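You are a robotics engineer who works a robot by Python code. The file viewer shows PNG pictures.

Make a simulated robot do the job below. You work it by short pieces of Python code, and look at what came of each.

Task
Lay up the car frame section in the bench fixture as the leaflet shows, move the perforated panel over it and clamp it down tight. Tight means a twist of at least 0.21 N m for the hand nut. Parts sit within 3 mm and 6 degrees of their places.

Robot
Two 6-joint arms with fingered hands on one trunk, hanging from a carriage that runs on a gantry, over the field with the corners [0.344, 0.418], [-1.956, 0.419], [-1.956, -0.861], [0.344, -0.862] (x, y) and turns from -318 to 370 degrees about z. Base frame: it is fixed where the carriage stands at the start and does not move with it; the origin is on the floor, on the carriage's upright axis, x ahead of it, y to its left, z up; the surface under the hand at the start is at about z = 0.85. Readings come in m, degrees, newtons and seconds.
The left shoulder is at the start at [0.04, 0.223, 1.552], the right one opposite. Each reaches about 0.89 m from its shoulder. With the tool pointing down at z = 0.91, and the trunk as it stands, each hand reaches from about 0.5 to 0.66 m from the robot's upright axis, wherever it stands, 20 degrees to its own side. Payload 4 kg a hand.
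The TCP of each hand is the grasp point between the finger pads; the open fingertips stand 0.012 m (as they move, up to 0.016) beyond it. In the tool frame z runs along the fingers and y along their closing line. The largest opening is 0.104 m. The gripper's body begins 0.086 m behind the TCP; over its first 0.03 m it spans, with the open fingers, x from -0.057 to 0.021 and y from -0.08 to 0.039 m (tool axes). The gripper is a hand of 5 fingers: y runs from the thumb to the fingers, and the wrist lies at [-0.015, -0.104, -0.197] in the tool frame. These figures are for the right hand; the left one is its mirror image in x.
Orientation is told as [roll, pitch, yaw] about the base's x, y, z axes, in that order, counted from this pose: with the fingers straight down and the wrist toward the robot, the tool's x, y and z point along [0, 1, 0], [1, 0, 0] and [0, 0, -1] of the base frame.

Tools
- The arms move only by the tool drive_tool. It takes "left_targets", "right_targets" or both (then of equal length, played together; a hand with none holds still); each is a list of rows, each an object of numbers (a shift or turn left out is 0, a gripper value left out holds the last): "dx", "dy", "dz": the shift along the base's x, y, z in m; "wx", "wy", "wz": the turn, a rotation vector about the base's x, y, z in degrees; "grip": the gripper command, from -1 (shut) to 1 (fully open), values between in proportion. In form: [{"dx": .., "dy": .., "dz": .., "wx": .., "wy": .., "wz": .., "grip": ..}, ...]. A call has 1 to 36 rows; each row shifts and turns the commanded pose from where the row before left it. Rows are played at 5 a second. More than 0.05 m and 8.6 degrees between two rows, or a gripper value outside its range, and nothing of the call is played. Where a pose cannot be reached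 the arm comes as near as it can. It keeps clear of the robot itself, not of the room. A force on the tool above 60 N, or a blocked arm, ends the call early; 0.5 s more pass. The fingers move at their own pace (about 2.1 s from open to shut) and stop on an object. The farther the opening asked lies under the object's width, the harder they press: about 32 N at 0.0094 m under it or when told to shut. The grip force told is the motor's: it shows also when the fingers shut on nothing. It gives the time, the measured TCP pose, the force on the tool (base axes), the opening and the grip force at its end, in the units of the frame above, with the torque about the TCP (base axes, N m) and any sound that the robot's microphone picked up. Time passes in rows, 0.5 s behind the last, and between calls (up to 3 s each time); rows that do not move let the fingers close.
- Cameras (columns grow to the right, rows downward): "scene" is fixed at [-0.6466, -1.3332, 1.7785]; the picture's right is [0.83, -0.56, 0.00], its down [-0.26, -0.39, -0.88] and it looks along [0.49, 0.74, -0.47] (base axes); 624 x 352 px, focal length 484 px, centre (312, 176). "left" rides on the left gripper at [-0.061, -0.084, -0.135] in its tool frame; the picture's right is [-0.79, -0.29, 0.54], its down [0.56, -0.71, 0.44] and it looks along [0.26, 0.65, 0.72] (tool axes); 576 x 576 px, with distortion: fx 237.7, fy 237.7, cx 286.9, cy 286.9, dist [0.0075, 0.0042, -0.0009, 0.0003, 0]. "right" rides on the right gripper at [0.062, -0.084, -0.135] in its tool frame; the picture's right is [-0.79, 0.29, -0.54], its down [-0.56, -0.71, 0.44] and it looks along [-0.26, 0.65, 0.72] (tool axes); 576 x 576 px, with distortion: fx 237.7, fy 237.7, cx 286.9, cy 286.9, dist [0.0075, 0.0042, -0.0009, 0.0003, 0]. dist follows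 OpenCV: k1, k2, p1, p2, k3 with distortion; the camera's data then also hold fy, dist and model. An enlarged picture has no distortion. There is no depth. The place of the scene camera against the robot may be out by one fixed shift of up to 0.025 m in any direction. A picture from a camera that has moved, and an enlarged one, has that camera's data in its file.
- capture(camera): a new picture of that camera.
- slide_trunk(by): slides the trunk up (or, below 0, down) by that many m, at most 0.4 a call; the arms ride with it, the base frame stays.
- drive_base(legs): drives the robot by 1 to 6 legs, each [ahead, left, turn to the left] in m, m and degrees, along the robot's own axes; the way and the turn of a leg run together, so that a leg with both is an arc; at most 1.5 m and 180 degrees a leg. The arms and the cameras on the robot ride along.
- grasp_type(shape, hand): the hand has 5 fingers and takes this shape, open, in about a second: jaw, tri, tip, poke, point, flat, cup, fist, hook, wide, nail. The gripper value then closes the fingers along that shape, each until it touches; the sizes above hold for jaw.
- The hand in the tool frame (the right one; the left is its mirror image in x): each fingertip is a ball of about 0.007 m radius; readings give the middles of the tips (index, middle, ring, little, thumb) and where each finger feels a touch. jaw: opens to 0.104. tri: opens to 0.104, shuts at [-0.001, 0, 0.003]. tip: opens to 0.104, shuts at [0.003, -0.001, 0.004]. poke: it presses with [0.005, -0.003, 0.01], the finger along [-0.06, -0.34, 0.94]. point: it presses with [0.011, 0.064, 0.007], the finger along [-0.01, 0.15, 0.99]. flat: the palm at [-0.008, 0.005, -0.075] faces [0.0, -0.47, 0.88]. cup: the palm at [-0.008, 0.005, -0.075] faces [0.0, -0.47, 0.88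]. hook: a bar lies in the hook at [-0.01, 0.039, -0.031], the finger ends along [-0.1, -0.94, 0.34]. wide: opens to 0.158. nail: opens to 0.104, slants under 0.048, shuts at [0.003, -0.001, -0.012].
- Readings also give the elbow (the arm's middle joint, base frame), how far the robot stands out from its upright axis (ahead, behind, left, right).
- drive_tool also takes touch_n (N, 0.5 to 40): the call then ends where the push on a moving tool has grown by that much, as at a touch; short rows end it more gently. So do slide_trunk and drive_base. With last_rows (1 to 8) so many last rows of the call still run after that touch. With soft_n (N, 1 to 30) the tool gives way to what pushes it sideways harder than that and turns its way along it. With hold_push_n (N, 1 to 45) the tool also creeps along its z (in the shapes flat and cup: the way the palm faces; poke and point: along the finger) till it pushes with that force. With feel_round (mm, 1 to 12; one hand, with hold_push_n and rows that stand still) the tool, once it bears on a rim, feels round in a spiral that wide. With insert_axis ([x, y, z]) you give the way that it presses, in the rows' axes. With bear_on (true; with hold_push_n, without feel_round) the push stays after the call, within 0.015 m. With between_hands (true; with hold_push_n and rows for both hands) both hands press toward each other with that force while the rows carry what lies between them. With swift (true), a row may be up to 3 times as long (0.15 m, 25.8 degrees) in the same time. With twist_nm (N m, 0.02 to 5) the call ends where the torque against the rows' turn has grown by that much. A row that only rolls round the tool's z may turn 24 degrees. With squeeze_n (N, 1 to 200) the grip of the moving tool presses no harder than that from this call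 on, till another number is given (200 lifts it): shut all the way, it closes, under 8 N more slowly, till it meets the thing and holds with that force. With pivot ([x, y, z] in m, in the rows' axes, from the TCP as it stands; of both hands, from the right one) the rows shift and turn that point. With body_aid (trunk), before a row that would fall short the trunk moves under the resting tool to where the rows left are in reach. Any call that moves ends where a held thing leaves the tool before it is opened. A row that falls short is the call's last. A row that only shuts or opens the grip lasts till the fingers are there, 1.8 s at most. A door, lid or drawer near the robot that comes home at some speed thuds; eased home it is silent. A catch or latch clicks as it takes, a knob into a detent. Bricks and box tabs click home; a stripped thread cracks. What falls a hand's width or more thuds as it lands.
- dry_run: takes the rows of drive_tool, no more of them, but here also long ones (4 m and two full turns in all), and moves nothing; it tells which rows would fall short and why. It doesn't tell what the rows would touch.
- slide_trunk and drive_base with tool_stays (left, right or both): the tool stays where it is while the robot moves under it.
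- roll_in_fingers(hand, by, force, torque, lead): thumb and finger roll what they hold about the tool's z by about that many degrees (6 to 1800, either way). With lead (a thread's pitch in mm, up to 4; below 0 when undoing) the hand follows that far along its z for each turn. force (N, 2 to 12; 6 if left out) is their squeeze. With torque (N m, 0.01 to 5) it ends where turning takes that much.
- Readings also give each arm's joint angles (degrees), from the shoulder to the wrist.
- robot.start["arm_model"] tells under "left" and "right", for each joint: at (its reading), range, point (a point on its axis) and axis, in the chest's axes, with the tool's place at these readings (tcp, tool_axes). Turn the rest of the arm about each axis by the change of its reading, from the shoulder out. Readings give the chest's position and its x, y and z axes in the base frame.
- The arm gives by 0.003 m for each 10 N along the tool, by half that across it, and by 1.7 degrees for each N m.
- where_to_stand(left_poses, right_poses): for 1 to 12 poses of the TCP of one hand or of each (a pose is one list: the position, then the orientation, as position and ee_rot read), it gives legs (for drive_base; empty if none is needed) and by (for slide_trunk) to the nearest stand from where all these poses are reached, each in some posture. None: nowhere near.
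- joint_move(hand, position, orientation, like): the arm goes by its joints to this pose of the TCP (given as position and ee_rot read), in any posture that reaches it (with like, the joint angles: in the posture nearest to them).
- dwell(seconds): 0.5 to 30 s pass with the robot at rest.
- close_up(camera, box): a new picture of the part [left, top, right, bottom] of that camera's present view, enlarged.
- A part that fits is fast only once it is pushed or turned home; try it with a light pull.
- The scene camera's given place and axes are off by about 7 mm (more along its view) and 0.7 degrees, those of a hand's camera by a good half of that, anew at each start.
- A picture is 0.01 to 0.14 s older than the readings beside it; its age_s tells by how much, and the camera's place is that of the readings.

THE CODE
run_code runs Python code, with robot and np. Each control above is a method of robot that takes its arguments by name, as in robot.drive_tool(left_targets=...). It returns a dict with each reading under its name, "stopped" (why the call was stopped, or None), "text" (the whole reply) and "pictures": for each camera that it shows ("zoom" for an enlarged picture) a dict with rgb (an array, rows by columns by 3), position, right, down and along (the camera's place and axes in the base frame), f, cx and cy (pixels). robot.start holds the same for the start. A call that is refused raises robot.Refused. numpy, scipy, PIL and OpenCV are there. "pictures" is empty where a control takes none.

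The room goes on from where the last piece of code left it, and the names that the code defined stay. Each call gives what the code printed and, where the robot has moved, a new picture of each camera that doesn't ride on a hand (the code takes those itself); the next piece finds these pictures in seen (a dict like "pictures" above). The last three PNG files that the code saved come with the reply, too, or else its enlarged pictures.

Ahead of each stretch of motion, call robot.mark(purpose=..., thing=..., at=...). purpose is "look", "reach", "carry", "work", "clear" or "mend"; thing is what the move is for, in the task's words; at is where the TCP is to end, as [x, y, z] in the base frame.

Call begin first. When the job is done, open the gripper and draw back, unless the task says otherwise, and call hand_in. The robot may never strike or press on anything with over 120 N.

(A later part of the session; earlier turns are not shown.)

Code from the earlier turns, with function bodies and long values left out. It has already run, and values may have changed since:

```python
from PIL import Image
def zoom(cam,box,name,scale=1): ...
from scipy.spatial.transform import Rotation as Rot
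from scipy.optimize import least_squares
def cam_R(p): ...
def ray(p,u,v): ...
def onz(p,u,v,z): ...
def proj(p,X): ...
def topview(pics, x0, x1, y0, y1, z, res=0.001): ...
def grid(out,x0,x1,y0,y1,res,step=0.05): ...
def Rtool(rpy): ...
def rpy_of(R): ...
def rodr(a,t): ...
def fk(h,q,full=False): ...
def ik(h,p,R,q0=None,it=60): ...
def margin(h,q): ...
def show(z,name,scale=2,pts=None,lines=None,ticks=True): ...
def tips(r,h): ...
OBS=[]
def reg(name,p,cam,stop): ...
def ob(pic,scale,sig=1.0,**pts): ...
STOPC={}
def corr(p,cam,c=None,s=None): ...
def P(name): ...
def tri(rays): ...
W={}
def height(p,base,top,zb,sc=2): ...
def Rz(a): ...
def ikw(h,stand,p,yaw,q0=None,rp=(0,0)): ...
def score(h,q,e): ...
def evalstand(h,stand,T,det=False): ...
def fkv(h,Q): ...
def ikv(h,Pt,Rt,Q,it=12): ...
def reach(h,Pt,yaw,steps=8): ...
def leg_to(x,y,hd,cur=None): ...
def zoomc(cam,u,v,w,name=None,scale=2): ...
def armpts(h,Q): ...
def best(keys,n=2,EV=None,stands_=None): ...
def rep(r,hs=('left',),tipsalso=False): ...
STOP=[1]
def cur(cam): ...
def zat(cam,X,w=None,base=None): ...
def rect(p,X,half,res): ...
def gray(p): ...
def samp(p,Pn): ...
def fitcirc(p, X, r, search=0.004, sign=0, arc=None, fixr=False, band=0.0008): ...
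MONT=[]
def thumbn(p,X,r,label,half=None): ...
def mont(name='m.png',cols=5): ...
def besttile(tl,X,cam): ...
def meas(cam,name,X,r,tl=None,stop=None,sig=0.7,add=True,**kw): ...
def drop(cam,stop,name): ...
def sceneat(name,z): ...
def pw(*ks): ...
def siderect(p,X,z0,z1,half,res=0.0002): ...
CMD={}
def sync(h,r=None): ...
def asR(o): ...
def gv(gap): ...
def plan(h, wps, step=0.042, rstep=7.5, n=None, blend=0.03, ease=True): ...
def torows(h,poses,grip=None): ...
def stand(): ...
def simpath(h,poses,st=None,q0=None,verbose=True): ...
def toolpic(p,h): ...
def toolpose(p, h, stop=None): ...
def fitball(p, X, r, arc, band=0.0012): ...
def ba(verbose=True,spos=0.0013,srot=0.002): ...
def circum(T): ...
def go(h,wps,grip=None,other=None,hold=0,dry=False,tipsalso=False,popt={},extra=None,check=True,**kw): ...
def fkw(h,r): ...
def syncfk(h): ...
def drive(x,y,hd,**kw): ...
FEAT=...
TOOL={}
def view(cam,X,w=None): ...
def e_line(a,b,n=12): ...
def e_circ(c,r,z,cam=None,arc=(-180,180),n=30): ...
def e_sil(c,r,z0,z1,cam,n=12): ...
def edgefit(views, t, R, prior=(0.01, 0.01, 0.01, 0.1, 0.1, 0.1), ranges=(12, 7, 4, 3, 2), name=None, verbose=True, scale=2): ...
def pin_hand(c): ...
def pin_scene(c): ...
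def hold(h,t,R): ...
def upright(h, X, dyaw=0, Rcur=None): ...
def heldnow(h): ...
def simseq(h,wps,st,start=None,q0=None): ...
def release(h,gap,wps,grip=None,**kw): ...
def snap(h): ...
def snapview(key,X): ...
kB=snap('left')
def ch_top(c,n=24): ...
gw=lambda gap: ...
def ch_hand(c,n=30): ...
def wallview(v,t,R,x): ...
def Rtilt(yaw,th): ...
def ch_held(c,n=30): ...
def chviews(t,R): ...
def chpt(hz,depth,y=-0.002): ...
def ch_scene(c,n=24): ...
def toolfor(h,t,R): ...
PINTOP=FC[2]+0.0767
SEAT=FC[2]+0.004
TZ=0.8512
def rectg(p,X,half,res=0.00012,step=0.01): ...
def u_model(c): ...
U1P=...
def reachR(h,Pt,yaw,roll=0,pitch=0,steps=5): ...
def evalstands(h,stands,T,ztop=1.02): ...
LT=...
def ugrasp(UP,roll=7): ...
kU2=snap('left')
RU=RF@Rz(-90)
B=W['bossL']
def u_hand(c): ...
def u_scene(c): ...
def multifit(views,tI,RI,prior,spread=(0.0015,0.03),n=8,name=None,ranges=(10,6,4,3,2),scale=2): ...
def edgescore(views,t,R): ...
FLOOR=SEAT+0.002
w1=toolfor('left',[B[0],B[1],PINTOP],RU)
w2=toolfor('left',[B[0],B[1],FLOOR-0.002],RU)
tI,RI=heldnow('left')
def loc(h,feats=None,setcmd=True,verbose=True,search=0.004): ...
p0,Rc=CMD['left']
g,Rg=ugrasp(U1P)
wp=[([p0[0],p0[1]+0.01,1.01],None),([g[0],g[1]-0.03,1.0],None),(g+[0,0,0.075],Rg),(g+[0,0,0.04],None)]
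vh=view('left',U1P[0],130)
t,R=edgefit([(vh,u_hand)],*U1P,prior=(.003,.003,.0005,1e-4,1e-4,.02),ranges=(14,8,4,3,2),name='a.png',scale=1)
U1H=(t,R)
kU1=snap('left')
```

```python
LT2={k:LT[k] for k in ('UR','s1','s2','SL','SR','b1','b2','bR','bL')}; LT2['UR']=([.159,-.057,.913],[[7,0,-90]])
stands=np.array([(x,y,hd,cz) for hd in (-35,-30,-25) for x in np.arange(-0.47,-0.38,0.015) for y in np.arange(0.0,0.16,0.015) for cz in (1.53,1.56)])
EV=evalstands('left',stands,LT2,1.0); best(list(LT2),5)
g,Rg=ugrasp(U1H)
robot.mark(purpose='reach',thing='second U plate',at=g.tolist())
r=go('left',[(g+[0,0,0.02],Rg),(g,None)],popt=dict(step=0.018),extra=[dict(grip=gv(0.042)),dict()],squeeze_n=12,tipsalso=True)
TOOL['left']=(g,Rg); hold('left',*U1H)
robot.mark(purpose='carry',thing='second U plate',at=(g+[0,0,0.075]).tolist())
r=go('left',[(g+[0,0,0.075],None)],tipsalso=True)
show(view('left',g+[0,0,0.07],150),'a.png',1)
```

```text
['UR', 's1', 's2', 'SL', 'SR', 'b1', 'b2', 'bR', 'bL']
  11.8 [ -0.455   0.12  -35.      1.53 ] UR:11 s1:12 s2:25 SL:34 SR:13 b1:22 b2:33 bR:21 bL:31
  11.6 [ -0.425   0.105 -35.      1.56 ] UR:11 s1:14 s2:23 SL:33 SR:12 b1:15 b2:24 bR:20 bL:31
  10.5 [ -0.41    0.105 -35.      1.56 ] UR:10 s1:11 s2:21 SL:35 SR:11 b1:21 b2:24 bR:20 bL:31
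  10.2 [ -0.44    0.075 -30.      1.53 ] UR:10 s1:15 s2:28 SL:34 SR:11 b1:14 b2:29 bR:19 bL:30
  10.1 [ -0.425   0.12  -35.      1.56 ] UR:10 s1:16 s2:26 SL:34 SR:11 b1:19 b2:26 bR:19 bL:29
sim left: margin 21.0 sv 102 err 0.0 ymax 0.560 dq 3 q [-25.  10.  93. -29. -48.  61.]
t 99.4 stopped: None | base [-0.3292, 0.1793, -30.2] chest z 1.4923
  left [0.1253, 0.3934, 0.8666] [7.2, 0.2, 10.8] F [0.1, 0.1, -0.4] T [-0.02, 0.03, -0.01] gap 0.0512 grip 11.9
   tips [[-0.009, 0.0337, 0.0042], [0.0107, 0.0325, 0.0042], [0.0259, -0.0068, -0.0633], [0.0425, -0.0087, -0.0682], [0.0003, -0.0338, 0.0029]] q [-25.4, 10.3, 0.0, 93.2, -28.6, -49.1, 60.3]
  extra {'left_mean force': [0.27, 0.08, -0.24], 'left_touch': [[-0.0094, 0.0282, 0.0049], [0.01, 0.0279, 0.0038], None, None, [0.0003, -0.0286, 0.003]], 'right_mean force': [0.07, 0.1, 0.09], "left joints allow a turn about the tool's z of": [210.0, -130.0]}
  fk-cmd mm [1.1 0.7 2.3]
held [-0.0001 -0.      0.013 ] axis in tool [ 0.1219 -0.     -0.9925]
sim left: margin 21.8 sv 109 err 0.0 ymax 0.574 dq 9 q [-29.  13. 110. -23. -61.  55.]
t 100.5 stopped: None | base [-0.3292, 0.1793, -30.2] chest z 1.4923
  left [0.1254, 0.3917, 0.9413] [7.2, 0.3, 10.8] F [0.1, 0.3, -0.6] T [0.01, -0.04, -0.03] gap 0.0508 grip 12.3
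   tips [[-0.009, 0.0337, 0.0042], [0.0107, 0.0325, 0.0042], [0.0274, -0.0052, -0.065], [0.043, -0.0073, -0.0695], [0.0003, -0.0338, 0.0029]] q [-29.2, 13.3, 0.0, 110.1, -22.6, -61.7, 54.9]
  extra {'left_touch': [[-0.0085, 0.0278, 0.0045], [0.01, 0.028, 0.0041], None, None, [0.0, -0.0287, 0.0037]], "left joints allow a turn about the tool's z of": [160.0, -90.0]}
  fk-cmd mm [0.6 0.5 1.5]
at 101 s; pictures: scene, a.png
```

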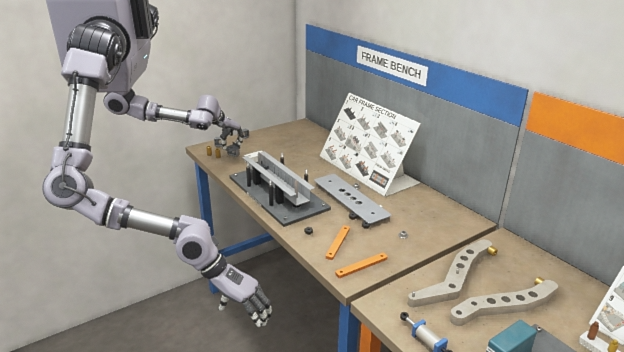

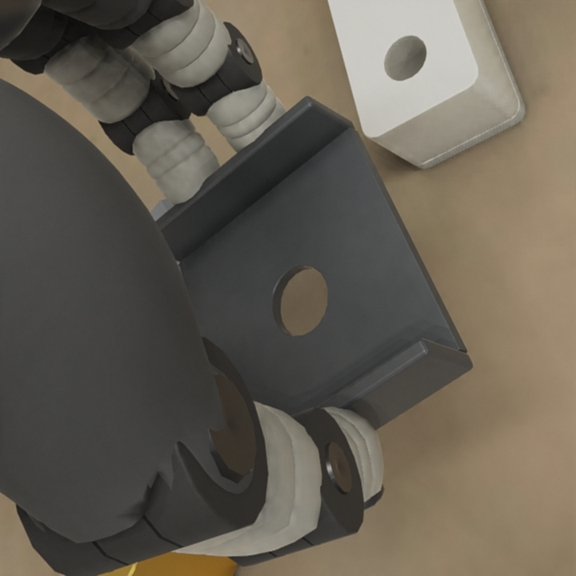

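```python
B=W['bossR']; w4=toolfor('left',[B[0],B[1],PINTOP+0.005],RU)
robot.mark(purpose='carry',thing='second U plate',at=w4[0].tolist())
r=robot.slide_trunk(by=0.06); rep(r); STOP[0]+=1
r=drive(-0.43,0.105,-35)
w3=toolfor('left',[B[0]-0.005,B[1]+0.015,0.992],RU)
r=go('left',[w3,w4],tipsalso=True)
tp,tR=loc('left'); MONT.clear(); tI,RI=heldnow('left'); vh=view('left',tI,150); vs=view('scene',tI)
t,R=multifit([(vh,u_hand),(vs,u_scene)],tI,RI,(.003,.003,.003,.05,.05,.05),name='a.png'); hold('left',t,R)
print('hole - pin',(t-np.r_[B[:2],PINTOP])*1e3)
```

```text
t 101.8 stopped: None | base [-0.3292, 0.1793, -30.2] chest z 1.5525
  left [0.125, 0.3919, 1.0015] [7.2, 0.2, 10.8] F [0.0, 0.0, -1.5] T [0.0, 0.03, 0.0] gap 0.0508 grip 12.5
  extra {'left_touch': [[-0.0083, 0.028, 0.0039], [0.0098, 0.0276, 0.0046], None, None, [0.0003, -0.0287, 0.0036]]}
t 103.3 stopped: None | base [-0.4313, 0.1046, -35.0] chest z 1.552
  left [0.0412, 0.2786, 1.0017] [7.1, 0.2, 6.0] F [-0.4, -0.3, -0.4] T [-0.02, -0.01, 0.02] gap 0.0508 grip 12.2
  right [-0.4163, -0.5504, 0.975] [0.0, 0.0, -49.7] F [-0.1, -0.3, -0.9] T [-0.01, 0.02, -0.02] gap 0.1038 grip 0.0
  extra {'left_touch': [[-0.0096, 0.0273, 0.0046], [0.0096, 0.0276, 0.0041], None, None, [0.0003, -0.0286, 0.003]]}
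sim left: margin 11.6 sv 112 err 0.0 ymax 0.485 dq 10 q [ 22.   1.  69.  29. -65. -64.]
t 106.8 stopped: None | base [-0.4318, 0.1044, -35.0] chest z 1.552
  left [0.1562, -0.0585, 0.9908] [7.1, -0.1, -89.9] F [-0.4, 0.7, -0.1] T [0.01, 0.0, 0.01] gap 0.0506 grip 11.4
   tips [[-0.009, 0.0337, 0.0042], [0.0107, 0.0325, 0.0042], [0.0273, -0.0041, -0.0647], [0.043, -0.0073, -0.0695], [0.0003, -0.0338, 0.0029]] q [21.4, 0.5, 0.0, 69.6, 29.1, -65.6, -63.6]
  extra {'left_touch': [[-0.0086, 0.0281, 0.0043], [0.0097, 0.0277, 0.0043], None, None, [0.0001, -0.0291, 0.0032]], "left joints allow a turn about the tool's z of": [50.0, -60.0]}
  fk-cmd mm [-0.9 -1.4  1.7]
loc left [('scNR', 0.7), ('stNR', 0.2), ('pnL', 0.7), ('nut1', 0.6), ('b1N', 0.2), ('b2F', 0.3), ('b2N', 0.7)] 
  corr [ 1.6 -0.3 -0.9] [0.   0.12 0.12] tool [ 0.1567 -0.059   0.9907] [  6.97  -0.04 -90.02] -cmd [-0.7 -1.5  2.1] [-0.03 -0.04 -0.08]
scores [801.2, 792.5, 569.1, 534.6, 531.1, 530.4, 505.3, 418.4]
fit t [ 0.1588 -0.059   0.9735] rpy [ -0.9   -0.02 -89.3 ] inl ['72/104', '31/47'] sd [0.04 0.06 0.08] [0.11 0.19 0.09]
held [ 0.     -0.0001  0.0173] axis in tool [ 0.1369  0.0002 -0.9906]
hole - pin [-0.0794 -1.4069  2.8255]
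at 107 s; pictures: scene, a.png
```

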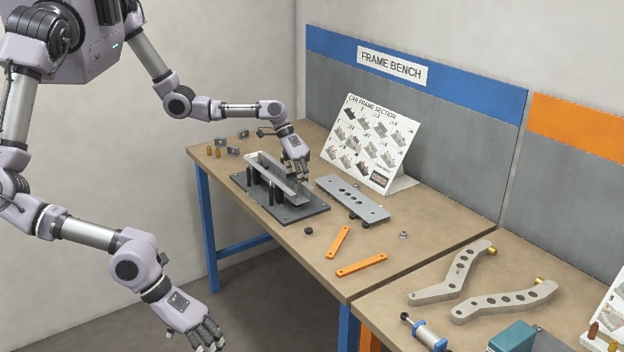

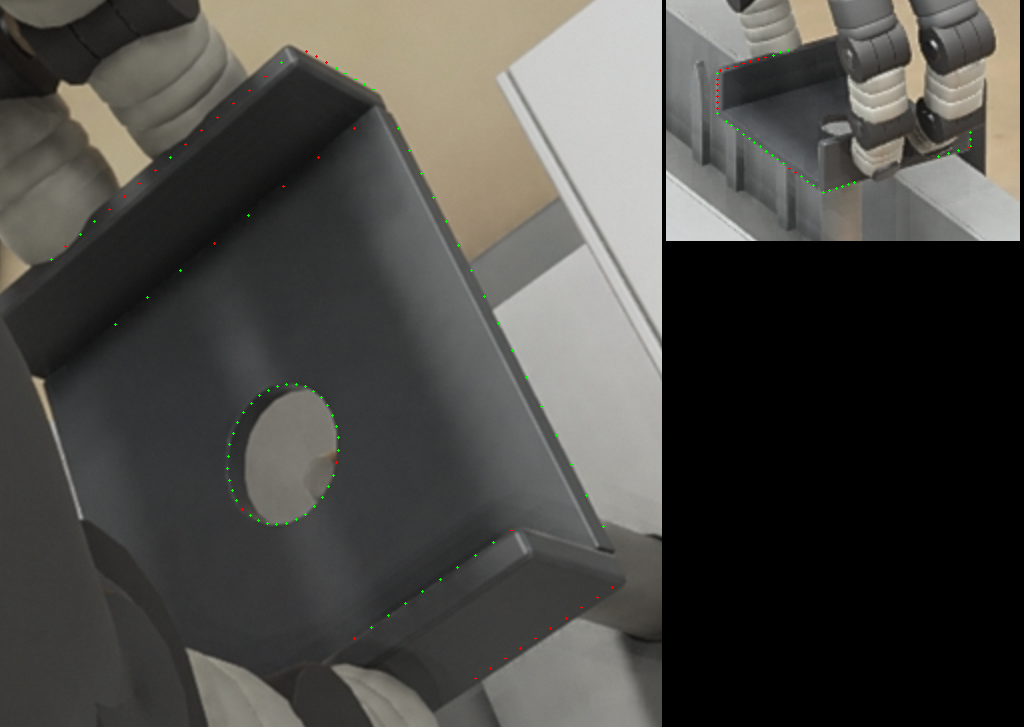

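```python
w1=toolfor('left',[B[0],B[1]-0.0004,PINTOP-0.001],RU); w2=toolfor('left',[B[0],B[1]-0.0004,FLOOR-0.003],RU)
robot.mark(purpose='carry',thing='second U plate',at=w2[0].tolist())
r=go('left',[w1,w2],popt=dict(step=0.005,blend=0.001),touch_n=4,tipsalso=True)
tp,tR=loc('left'); MONT.clear(); tI,RI=heldnow('left'); print('plate z',tI,FLOOR)
show(view('scene',tI+[0,0,0.03]),'b.png',2)
# sleeves, from the stored zooms and the first scene zooms
SR_=0.0105; SHT=0.041
for nm,X in (('s1',[.080,.529,.892]),('s2',[.101,.485,.892])):
    X=np.array(X); rays=[]
    for v in (snapview(kB,X),P('zs2'))+((snapview(kU1,X),) if nm=='s1' else ()):
        C,rr,q=fitcirc(v,X,0.0064,search=0.004,sign=1); thumbn(v,C,rr,nm); rays.append(ray(v,*proj(v,C)[0])); print(nm,C,rr,q)
    W[nm]=tri(rays); print(nm,W[nm])
mont()
Image.fromarray(np.hstack([siderect(P('zs2'),W['s2'],0.84,0.905,0.02,0.0001),siderect(snapview(kU1,W['s1']),W['s1'],0.84,0.905,0.02,0.0001)])).save('a.png')
```

```text
sim left: margin 11.5 sv 65 err 0.0 ymax 0.263 dq 2 q [ 27.   1.  47.  35. -51. -75.]
t 110.8 stopped: stopped in row 17 (left hand): the force on the tool changed by as much as was asked; the commanded pose now lies on the row's line, as far along as the tool got | base [-0.4318, 0.1044, -35.0] chest z 1.552
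  left [0.1563, -0.0576, 0.9166] [7.9, 0.2, -90.4] F [-0.3, 0.5, 0.5] T [0.0, -0.04, 0.01] gap 0.0508 grip 11.9
   tips [[-0.0082, 0.0334, 0.0036], [0.0107, 0.0325, 0.0042], [0.0273, -0.0041, -0.0647], [0.043, -0.0073, -0.0695], [0.0003, -0.0338, 0.0029]] q [26.6, 0.7, 0.0, 48.3, 34.3, -51.7, -74.3]
  extra {'left_touch': [[-0.009, 0.028, 0.0043], [0.0104, 0.028, 0.0044], None, None, [0.0003, -0.0294, 0.0026]], "left joints allow a turn about the tool's z of": [20.0, -50.0], 'stopped in row 17 (left hand)': "the force on the tool changed by as much as was asked; the commanded pose now lies on the row's line, as far along as the tool got"}
loc left [('scNR', 0.5), ('stFR', 1.0), ('stNR', 0.5), ('pnL', 1.0), ('nut1', 0.3)] 
  corr [ 1.1  0.  -0.4] [0.02 0.05 0.01] tool [ 0.1573 -0.0579  0.9173] [  7.76   0.11 -90.42] -cmd [ 0.6 -0.1  0.4] [-0.16 -0.04  0.01]
plate z [ 0.1596 -0.0578  0.9001] 0.8999458134938718
s1 [0.0815 0.5319 0.892 ] 0.006461415598916886 0.03601225850879145
s1 [0.0793 0.53   0.892 ] 0.006269199713658841 0.20687178419976718
s1 [0.082  0.5286 0.892 ] 0.006387925137738419 0.039154489691346946
s1 [0.0816 0.5342 0.8894]
s2 [0.1029 0.4883 0.892 ] 0.006460694104530536 0.037032193282957
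s2 [0.101  0.4862 0.892 ] 0.0063670748317303325 0.15372789476722915
s2 [0.1027 0.4901 0.89  ]
at 111 s; pictures: scene, b.png, m.png, a.png
```

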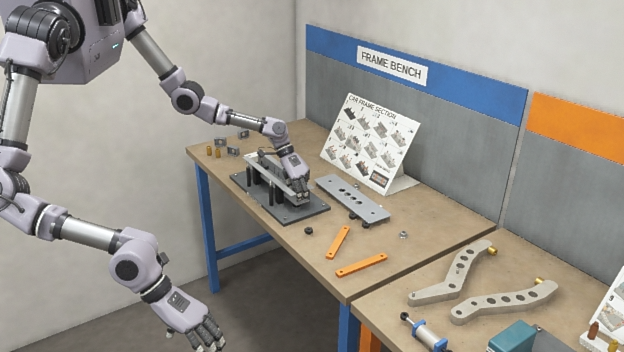

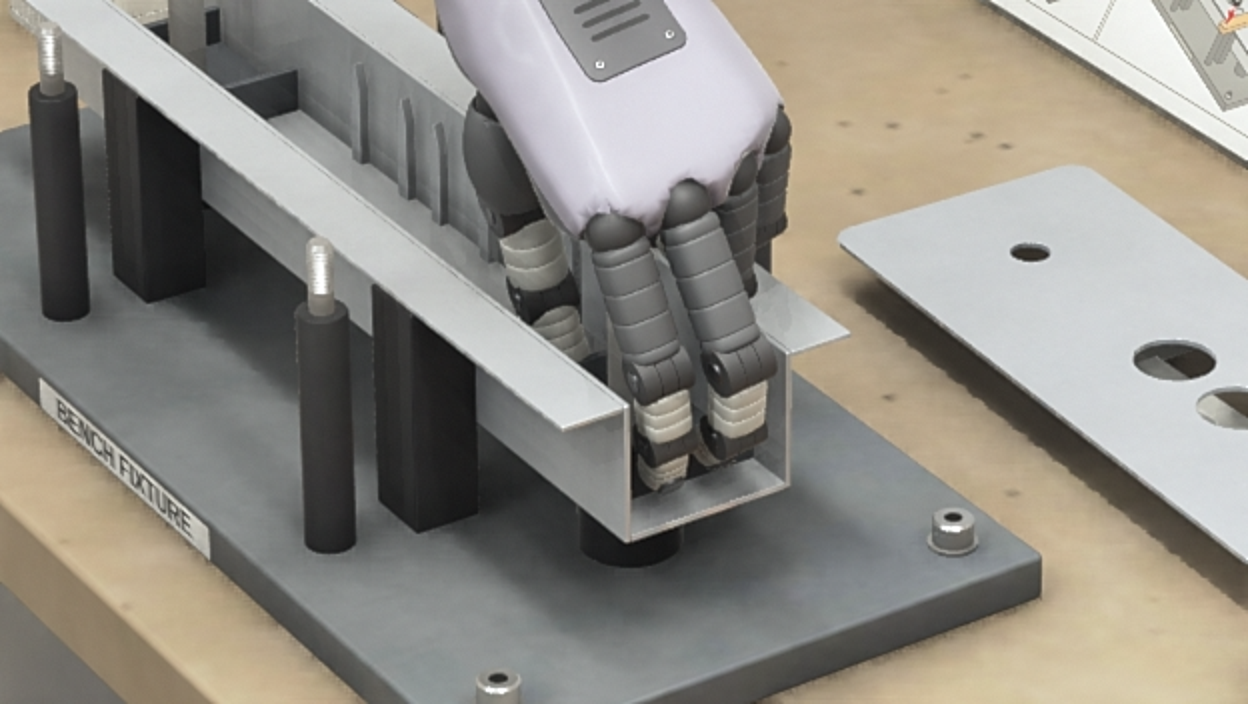

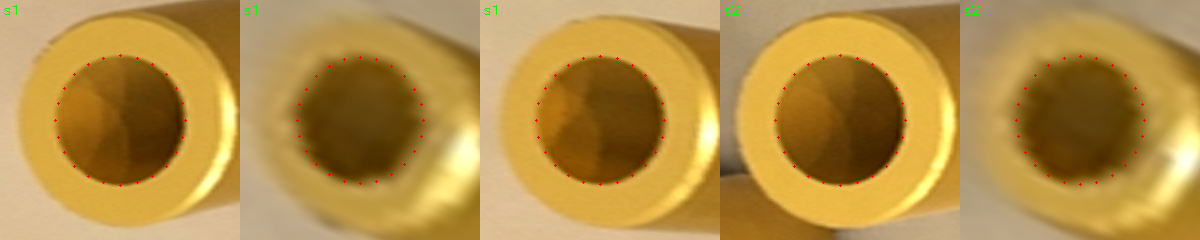

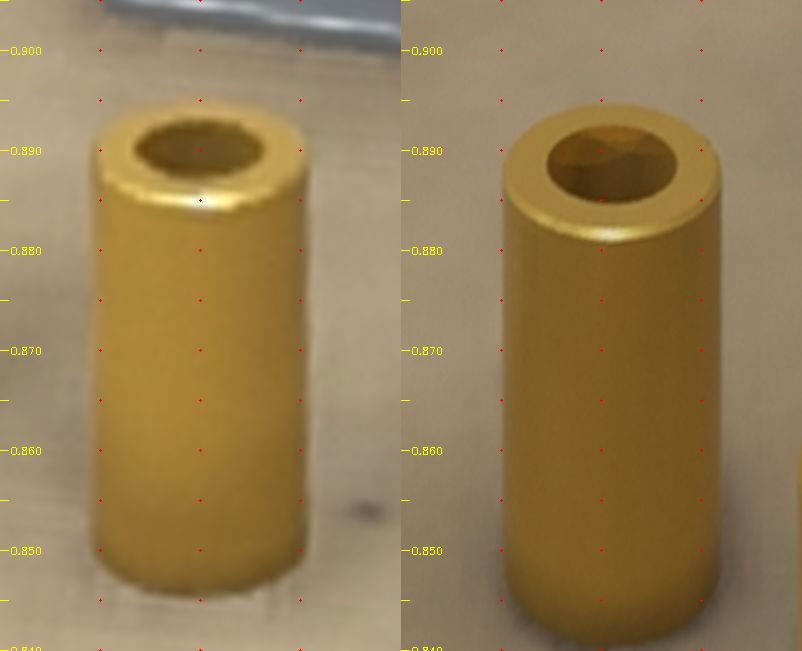

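```python
B2=np.array([.167,.468,.891]); B1=np.array([.161,.591,.891]); B3=np.array([.286,.609,.891])
vb2=snapview(kU2,B2); vb1=snapview(kB,B1)
Image.fromarray(np.hstack([rectg(vb2,B2,0.042),rectg(P('zs2'),B2,0.042)])).save('a.png')
Image.fromarray(np.hstack([rectg(vb1,B1,0.042),rectg(P('zs2'),B1,0.042)])).save('b.png')
Image.fromarray(np.hstack([rectg(P('z7'),B3,0.042),rectg(P('zs2'),B3,0.042)])).save('c.png')
```

```text
at 111 s; pictures: a.png, b.png, c.png
```

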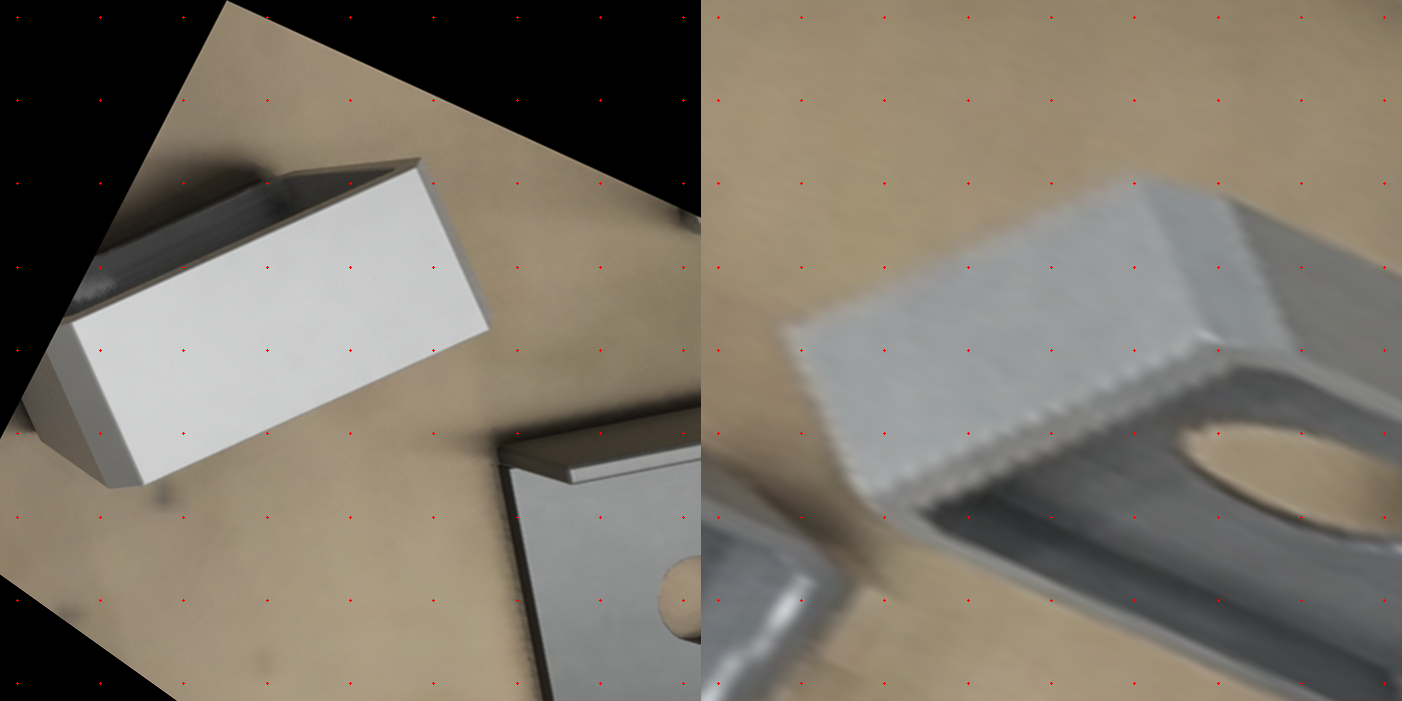

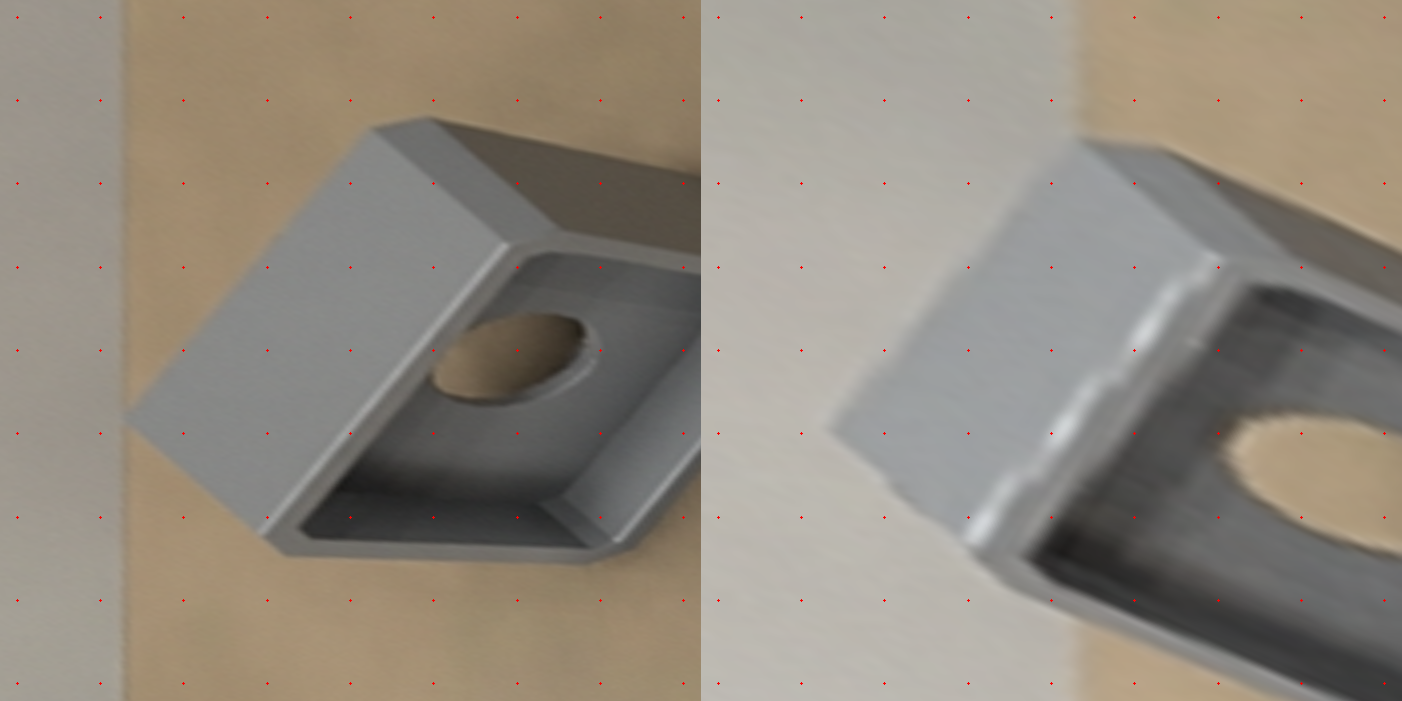

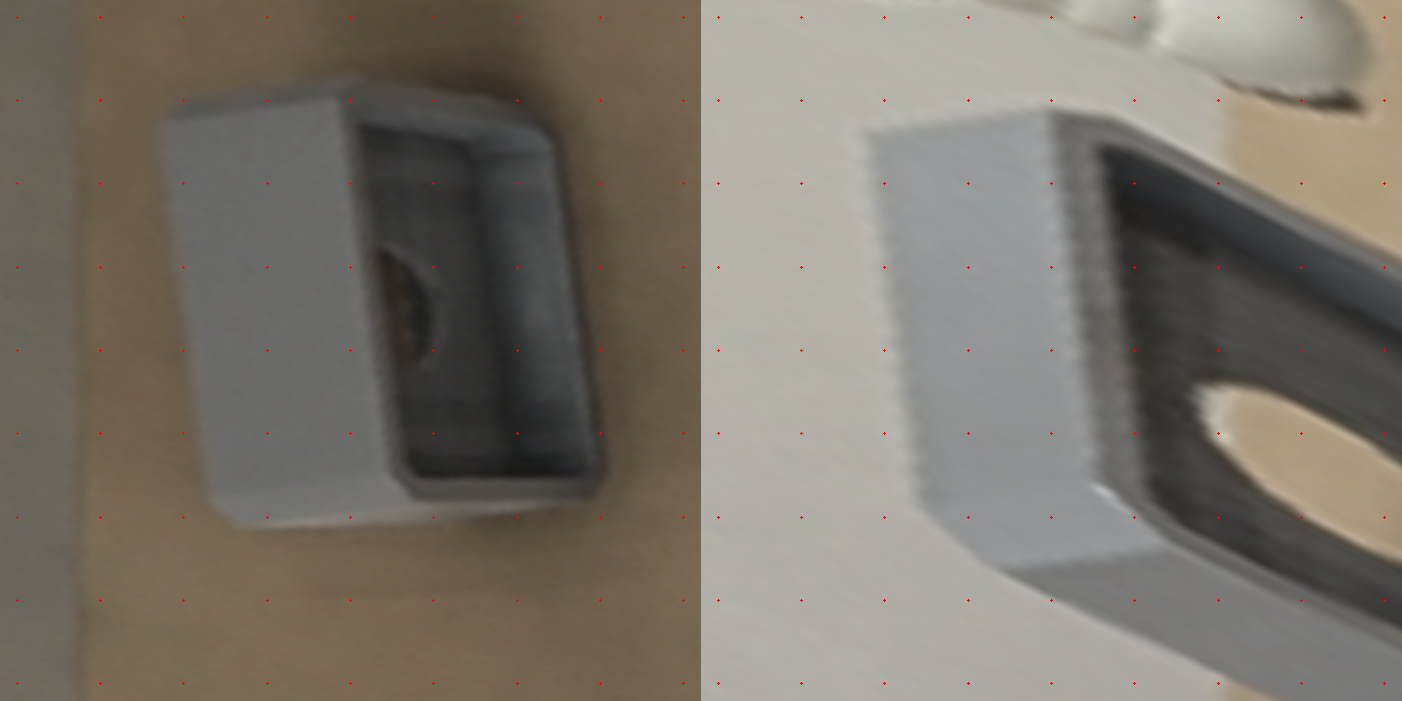

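```python
BW=0.026; BH=0.040; BT=0.011; BC=0.0033
def b_top(c):   # frame: underside centre, x across the thickness
    E=[e_line([s*BT,-BW+BC,BH],[s*BT,BW-BC,BH],12) for s in (-1,1)]+[e_line([-BT,s*(BW-BC),BH],[BT,s*(BW-BC),BH],8) for s in (-1,1)]
    sx=1 if c[0]>0 else -1; sy=1 if c[1]>0 else -1
    if abs(c[0])>BT+0.01: E+=[e_line([sx*BT,-BW+BC,0],[sx*BT,BW-BC,0],10),e_line([sx*BT,-sy*BW,BC],[sx*BT,-sy*BW,BH-BC],10)]
    if abs(c[1])>BW+0.01: E+=[e_line([-sx*BT,sy*BW,BC],[-sx*BT,sy*BW,BH-BC],10)]
    return E
pr=(.002,.002,.0005,1e-4,1e-4,.03)
BP={}
BP[2]=edgefit([(vb2,b_top),(P('zs2'),b_top)],[.170,.4763,TZ],Rz(24.7),prior=pr,ranges=(5,3,2),name='a.png')
BP[1]=edgefit([(vb1,b_top),(P('zs2'),b_top)],[.1635,.5955,TZ],Rz(49.5),prior=pr,ranges=(5,3,2),name='b.png')
BP[3]=edgefit([(P('z7'),b_top),(P('zs2'),b_top)],[.2925,.6175,TZ],Rz(-82.3),prior=pr,ranges=(5,3,2),name='c.png')
p0,Rc=CMD['left']; s0=[p0+[0,0,0.08],Rc]
for nm,yaws in (('s2',(25,35,45)),('s1',(0,15,30))):
  for yaw in yaws:
    X=W[nm]
    a,q,e=simseq('left',[([X[0],X[1]-0.04,1.0],None),([X[0],X[1],0.93],yaw),([X[0],X[1],0.884],None)],stand(),s0)
    b,q,e=simseq('left',[([X[0],X[1],0.93],yaw),([X[0],X[1]-0.05,1.02],None),([.159,-.057 if nm=='s2' else .212,1.02],-82),([.159,-.057 if nm=='s2' else .212,0.936],None)],stand(),list(e),q)
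    print(nm,yaw,a,'|',b)
```

```text
fit t [0.1697 0.4759 0.8502] rpy [-0.  -0.  24.4] inl ['45/66', '69/70'] sd [0.02 0.03 0.06] [0.01 0.01 0.08]
fit t [0.1634 0.5971 0.8497] rpy [ 0.   -0.   49.76] inl ['62/70', '66/70'] sd [0.05 0.2  0.14] [0.01 0.01 0.25]
fit t [0.2919 0.6186 0.8504] rpy [ -0.     0.   -82.04] inl ['69/70', '68/70'] sd [0.08 0.15 0.12] [0.01 0.01 0.32]
s2 25 m 13 sv 65 e  0 y0.64 dq 15 | m 13 sv 52 e  0 y0.66 dq 18
s2 35 m 13 sv 81 e  0 y0.63 dq 13 | m 13 sv 63 e  0 y0.65 dq 15
s2 45 m 13 sv 93 e  0 y0.62 dq 12 | m 13 sv 72 e  0 y0.64 dq 13
s1 0 m  0 sv  1 e301 y0.66 dq 88 | m  0 sv  0 e394 y0.66 dq 59
s1 15 m  8 sv 18 e  0 y0.67 dq 24 | m  0 sv  1 e401 y0.67 dq 47
s1 30 m 12 sv 54 e  0 y0.66 dq 17 | m  0 sv  3 e  7 y0.67 dq 54
at 111 s; pictures: a.png, b.png, c.png
```

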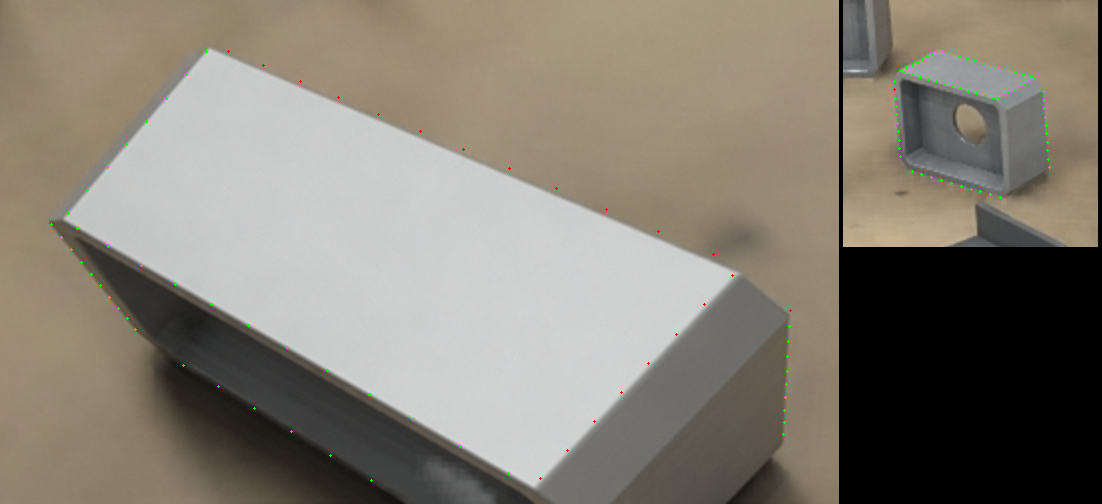

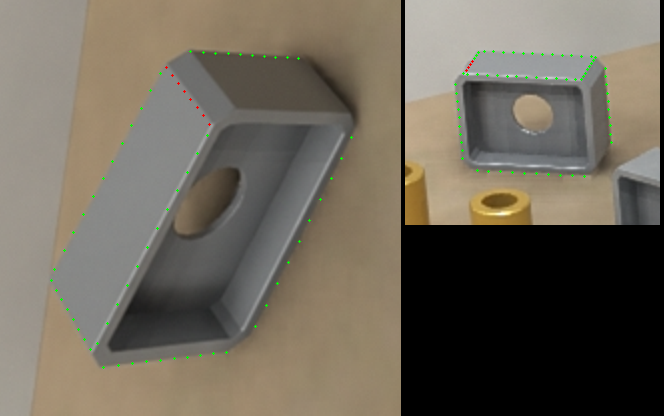

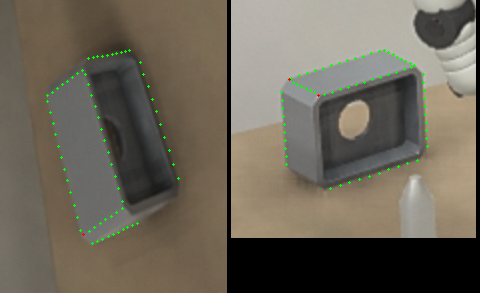

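```python
BH=0.039; SHT=0.039; SRO=0.011
for k in BP: BP[k]=(np.r_[BP[k][0][:2],TZ],BP[k][1])
def sl_model(c):   # frame: underside centre
    return [e_circ((0,0),.00645,SHT,None,n=30),e_circ((0,0),SRO-0.0002,SHT-0.0003,c,(100,260),14),e_circ((0,0),SRO-0.0002,0.0003,c,(-80,80),16)]+e_sil((0,0),SRO,0.002,SHT-0.002,c,12)
robot.mark(purpose='clear',thing='second U plate',at=(p0+[0,0,0.075]).tolist())
r=release('left',0.064,[(p0+[0,0,0.075],None)],popt=dict(step=0.03))
show(view('scene',np.r_[B[:2],0.93]),'b.png',2)
X=np.r_[W['s2'][:2],TZ]; Rg=Rtool([0,0,40]); g=X+[0,0,SHT-0.011]-Rg@[0.002,0,0.004]
robot.mark(purpose='reach',thing='sleeve',at=(g+[0,0,0.04]).tolist())
r=go('left',[([p0[0],p0[1]+0.02,1.01],None),([g[0]+0.01,g[1]-0.07,1.0],[0,0,30]),(g+[0,0,0.07],Rg),(g+[0,0,0.04],None)],grip=gv(0.036),tipsalso=True)
def reloc(h,gain=0.6,**kw):
    c0=CMD[h]; tp,tR=loc(h,setcmd=False,**kw); MONT.clear()
    CMD[h]=[c0[0]+gain*(tp-c0[0]),Rot.from_rotvec(gain*Rot.from_matrix(tR@c0[1].T).as_rotvec()).as_matrix()@c0[1]]; return tp,tR
FEAT['s1']=(.00645,1); W['s1'][2]=W['s2'][2]=TZ+SHT
reloc('left')
vh=view('left',X+[0,0,0.02]); vs=view('scene',X)
t,R=edgefit([(vh,sl_model)],X,np.eye(3),prior=(.003,.003,.0005,1e-4,1e-4,1e-4),ranges=(14,8,4,3,2),name='a.png',scale=1); print((t-X)*1e3); S2H=(t,R)
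```

```text
sim left: margin 11.4 sv 79 err 0.0 ymax 0.263 dq 8 q [ 21.   0.  70.  29. -66. -64.]
t 113.1 stopped: None | base [-0.4318, 0.1044, -35.0] chest z 1.552
  left [0.1574, -0.0558, 0.9906] [7.9, 0.1, -90.4] F [-0.7, 0.4, 1.1] T [-0.02, -0.01, -0.01] gap 0.064 grip 0.0
  extra {"left joints allow a turn about the tool's z of": [50.0, -60.0]}
sim left: margin 12.1 sv 106 err 0.0 ymax 0.606 dq 11 q [-30.  36.  78.  -9. -47. 100.]
t 117.6 stopped: None | base [-0.4318, 0.1044, -35.0] chest z 1.552
  left [0.1031, 0.4911, 0.9208] [0.2, -0.3, 39.7] F [-0.1, 0.1, 0.3] T [0.02, 0.01, 0.04] gap 0.0362 grip 0.1
   tips [[-0.0085, 0.0251, 0.004], [0.0102, 0.0247, 0.0044], [0.026, -0.0072, -0.0555], [0.0414, -0.0103, -0.0621], [0.0001, -0.026, 0.0036]] q [-29.5, 35.7, 0.0, 77.6, -9.4, -45.9, 100.2]
  extra {"left joints allow a turn about the tool's z of": [40.0, -120.0]}
  fk-cmd mm [ 0.1  2.5 -1.8]
loc left [] 
  corr [0. 0. 0.] [0. 0. 0.] tool [0.105  0.4907 0.9225] [ 0.07 -0.33 39.6 ] -cmd [ 1.   2.1 -0.7] [ 0.07 -0.33 -0.4 ]
fit t [0.104  0.4896 0.8523] rpy [-0. -0.  0.] inl ['56/84'] sd [0.03 0.12 0.2 ] [0.01 0.01 0.01]
[ 1.3282 -0.4589  1.0855]
at 118 s; pictures: scene, b.png, a.png
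```

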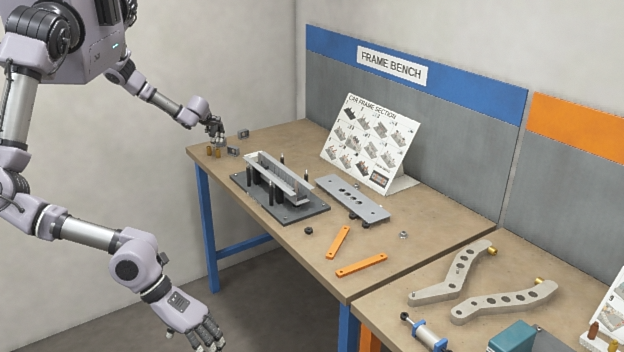

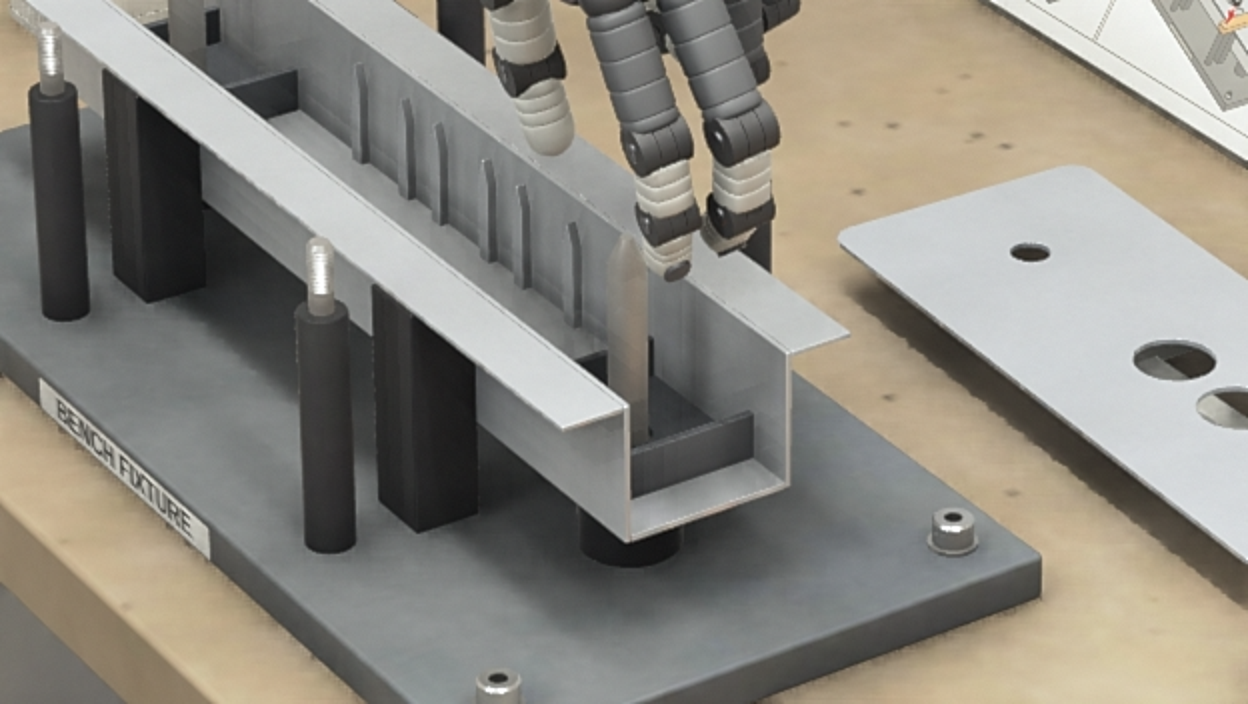

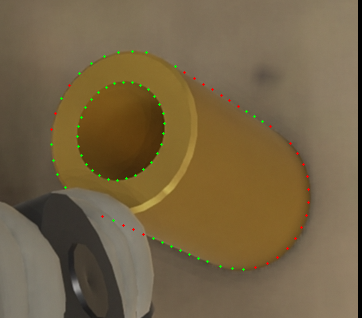

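```python
import inspect
print(CMD['left'][0],rpy_of(CMD['left'][1]))
print(list(FEAT.keys()) if hasattr(FEAT,'keys') else FEAT)
```

```text
[0.1046 0.4898 0.9228] [ 0.0424 -0.1985 39.7582]
['scNL', 'scFL', 'scFR', 'scNR', 'stNL', 'stFL', 'stFR', 'stNR', 'pnL', 'pnR', 'pn1', 'pn4', 'col1', 'col2', 'nut1', 'nut2', 'nut3', 'b1F', 'b1N', 'b2F', 'b2N', 's1']
at 118 s; pictures: none, as the robot has not moved
```

```python
p=robot.capture(camera='left')['pictures']['left']; show(p,'a.png',2)
p=robot.capture(camera='scene')['pictures']['scene']; show(p,'b.png',2)
print(S2H)
```

```text
(array([0.104 , 0.4896, 0.8523]), array([[ 1., -0., -0.],
       [ 0.,  1.,  0.],
       [ 0., -0.,  1.]]))
at 118 s; pictures: a.png, b.png
```

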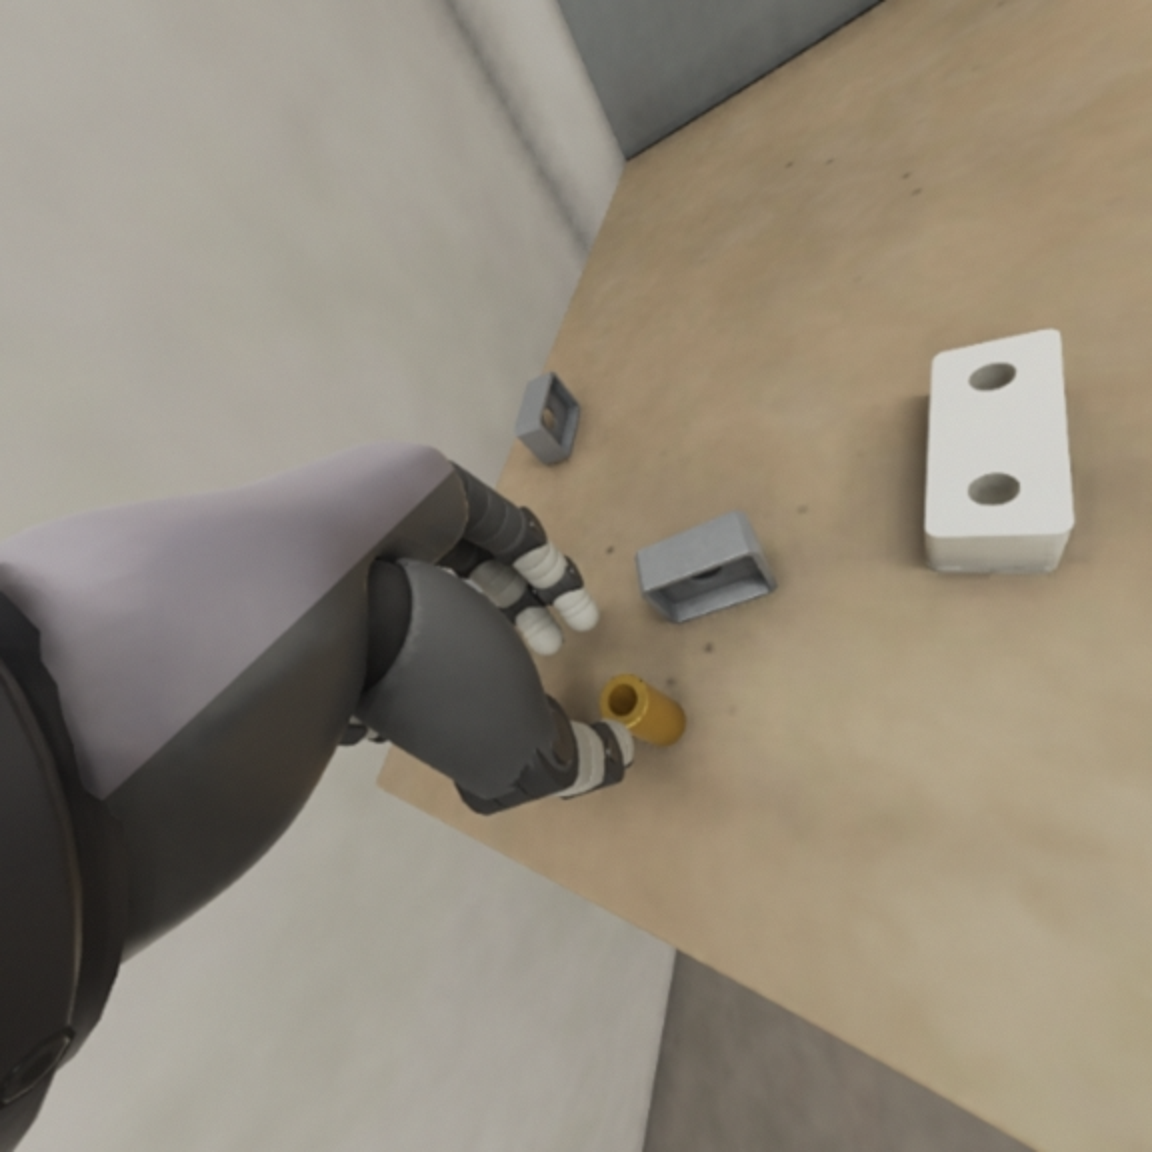

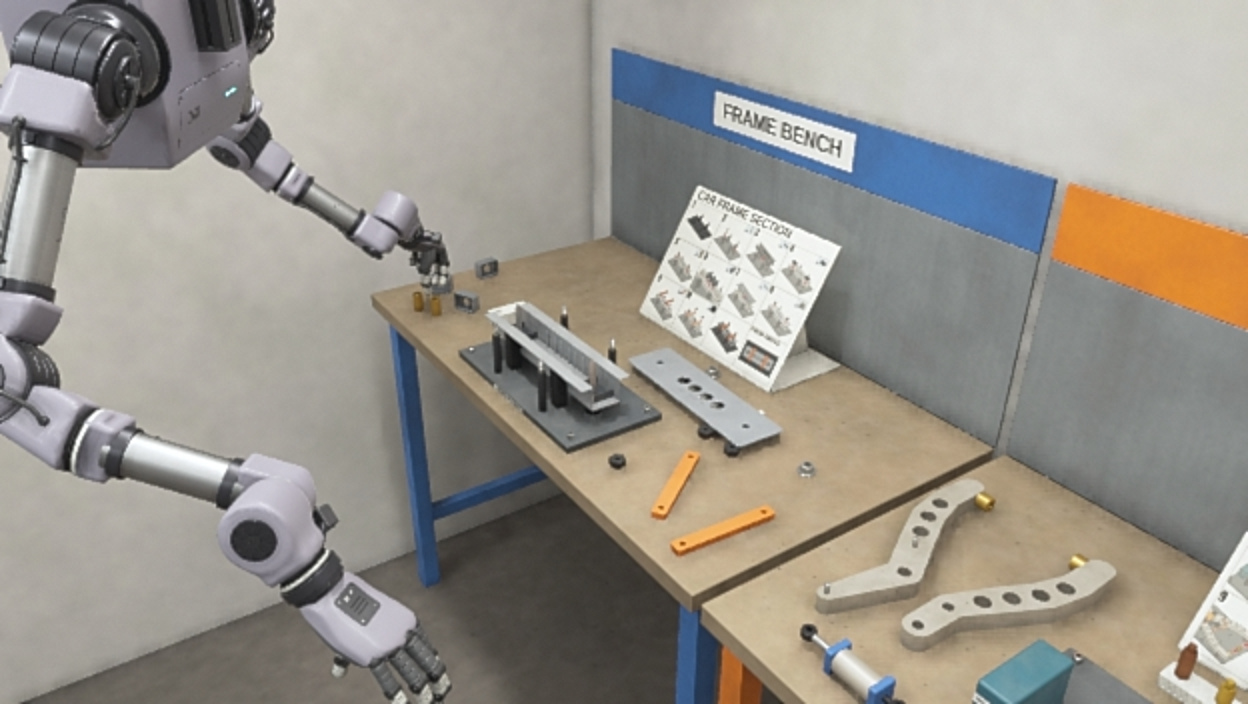

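```python
X=S2H[0]; Rg=Rtool([0,0,40]); g=X+[0,0,SHT-0.011]-Rg@[0.002,0,0.004]
print(g,SRO)
robot.mark(purpose='reach',thing='sleeve',at=g.tolist())
r=go('left',[(g,Rg)],popt=dict(step=0.02),extra=[dict(grip=gv(0.008)),dict(),dict()],squeeze_n=12,tipsalso=True)
print(r['text'][-900:])
z=view('left',X+[0,0,0.03],150); show(z,'a.png',2)
```

```text
[0.1053 0.4881 0.8843] 0.011
sim left: margin 37.7 sv 94 err 0.0 ymax 0.571 dq 4 q [-23.  31.  67. -13. -40.  99.]
t 120.3 stopped: None | base [-0.4318, 0.1044, -35.0] chest z 1.552
  left [0.1048, 0.4887, 0.8842] [-0.1, 0.1, 39.7] F [1.2, 0.0, 0.7] T [0.02, -0.01, -0.02] gap 0.0162 grip 11.8
   tips [[-0.0064, 0.0135, 0.0043], [0.0104, 0.0153, 0.0033], [0.0271, -0.006, -0.0634], [0.0421, -0.0093, -0.067], [-0.0001, -0.0133, 0.0016]] q [-23.1, 31.2, 0.0, 66.5, -13.4, -39.6, 98.8]
  extra {'left_mean force': [0.19, -0.42, 0.28], 'left_touch': [[-0.0052, 0.0082, 0.004], [0.0078, 0.0114, 0.0028], None, None, [0.0019, -0.0085, 0.0017]], 'right_mean force': [-0.27, -0.15, -0.23], "left joints allow a turn about the tool's z of": [40.0, -90.0]}
  fk-cmd mm [ 0.6  0.6 -0.1]
3.1, 31.2, 0.0, 66.5, -13.4, -39.6, 98.8]
left_elbow: [-0.2372, 0.4623, 1.2692]
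right_position: [-0.4167, -0.5505, 0.975]
right_ee_rot: [-0.1, -0.1, -50.0]
right_force: [-0.2, 0.0, 0.2]
right_mean force: [-0.27, -0.15, -0.23]
right_wrist_torque: [-0.01, 0.01, -0.02]
right_finger_gap: 0.1038
right_grip_force: 0.1
right_shape: jaw
right_fingertips: [[0.0116, 0.0576, 0.003], [-0.0103, 0.0585, 0.0041], [-0.0309, 0.0583, -0.0004], [-0.0556, 0.0546, -0.018], [0.0001, -0.0589, 0.0016]]
right_joint angles: [-15.9, 36.8, 0.0, 87.0, 24.2, -36.0, 21.1]
right_elbow: [-0.6798, -0.2425, 1.2803]
left joints allow a turn about the tool's z of: [40.0, -90.0]
trunk travel left (down, up): [-0.725, 0.075]
robot x, y, heading: [-0.4318, 0.1044, -35.0]
stands out: [0.459, 0.124, 0.679, 0.607]
chest position: [-0.4275, 0.1041, 1.552]
chest axes: [[0.8183, -0.5748, 0.0], [0.5748, 0.8183, 0.0], [0.0, 0.0, 1.0]]
at 120 s; pictures: scene, a.png
```

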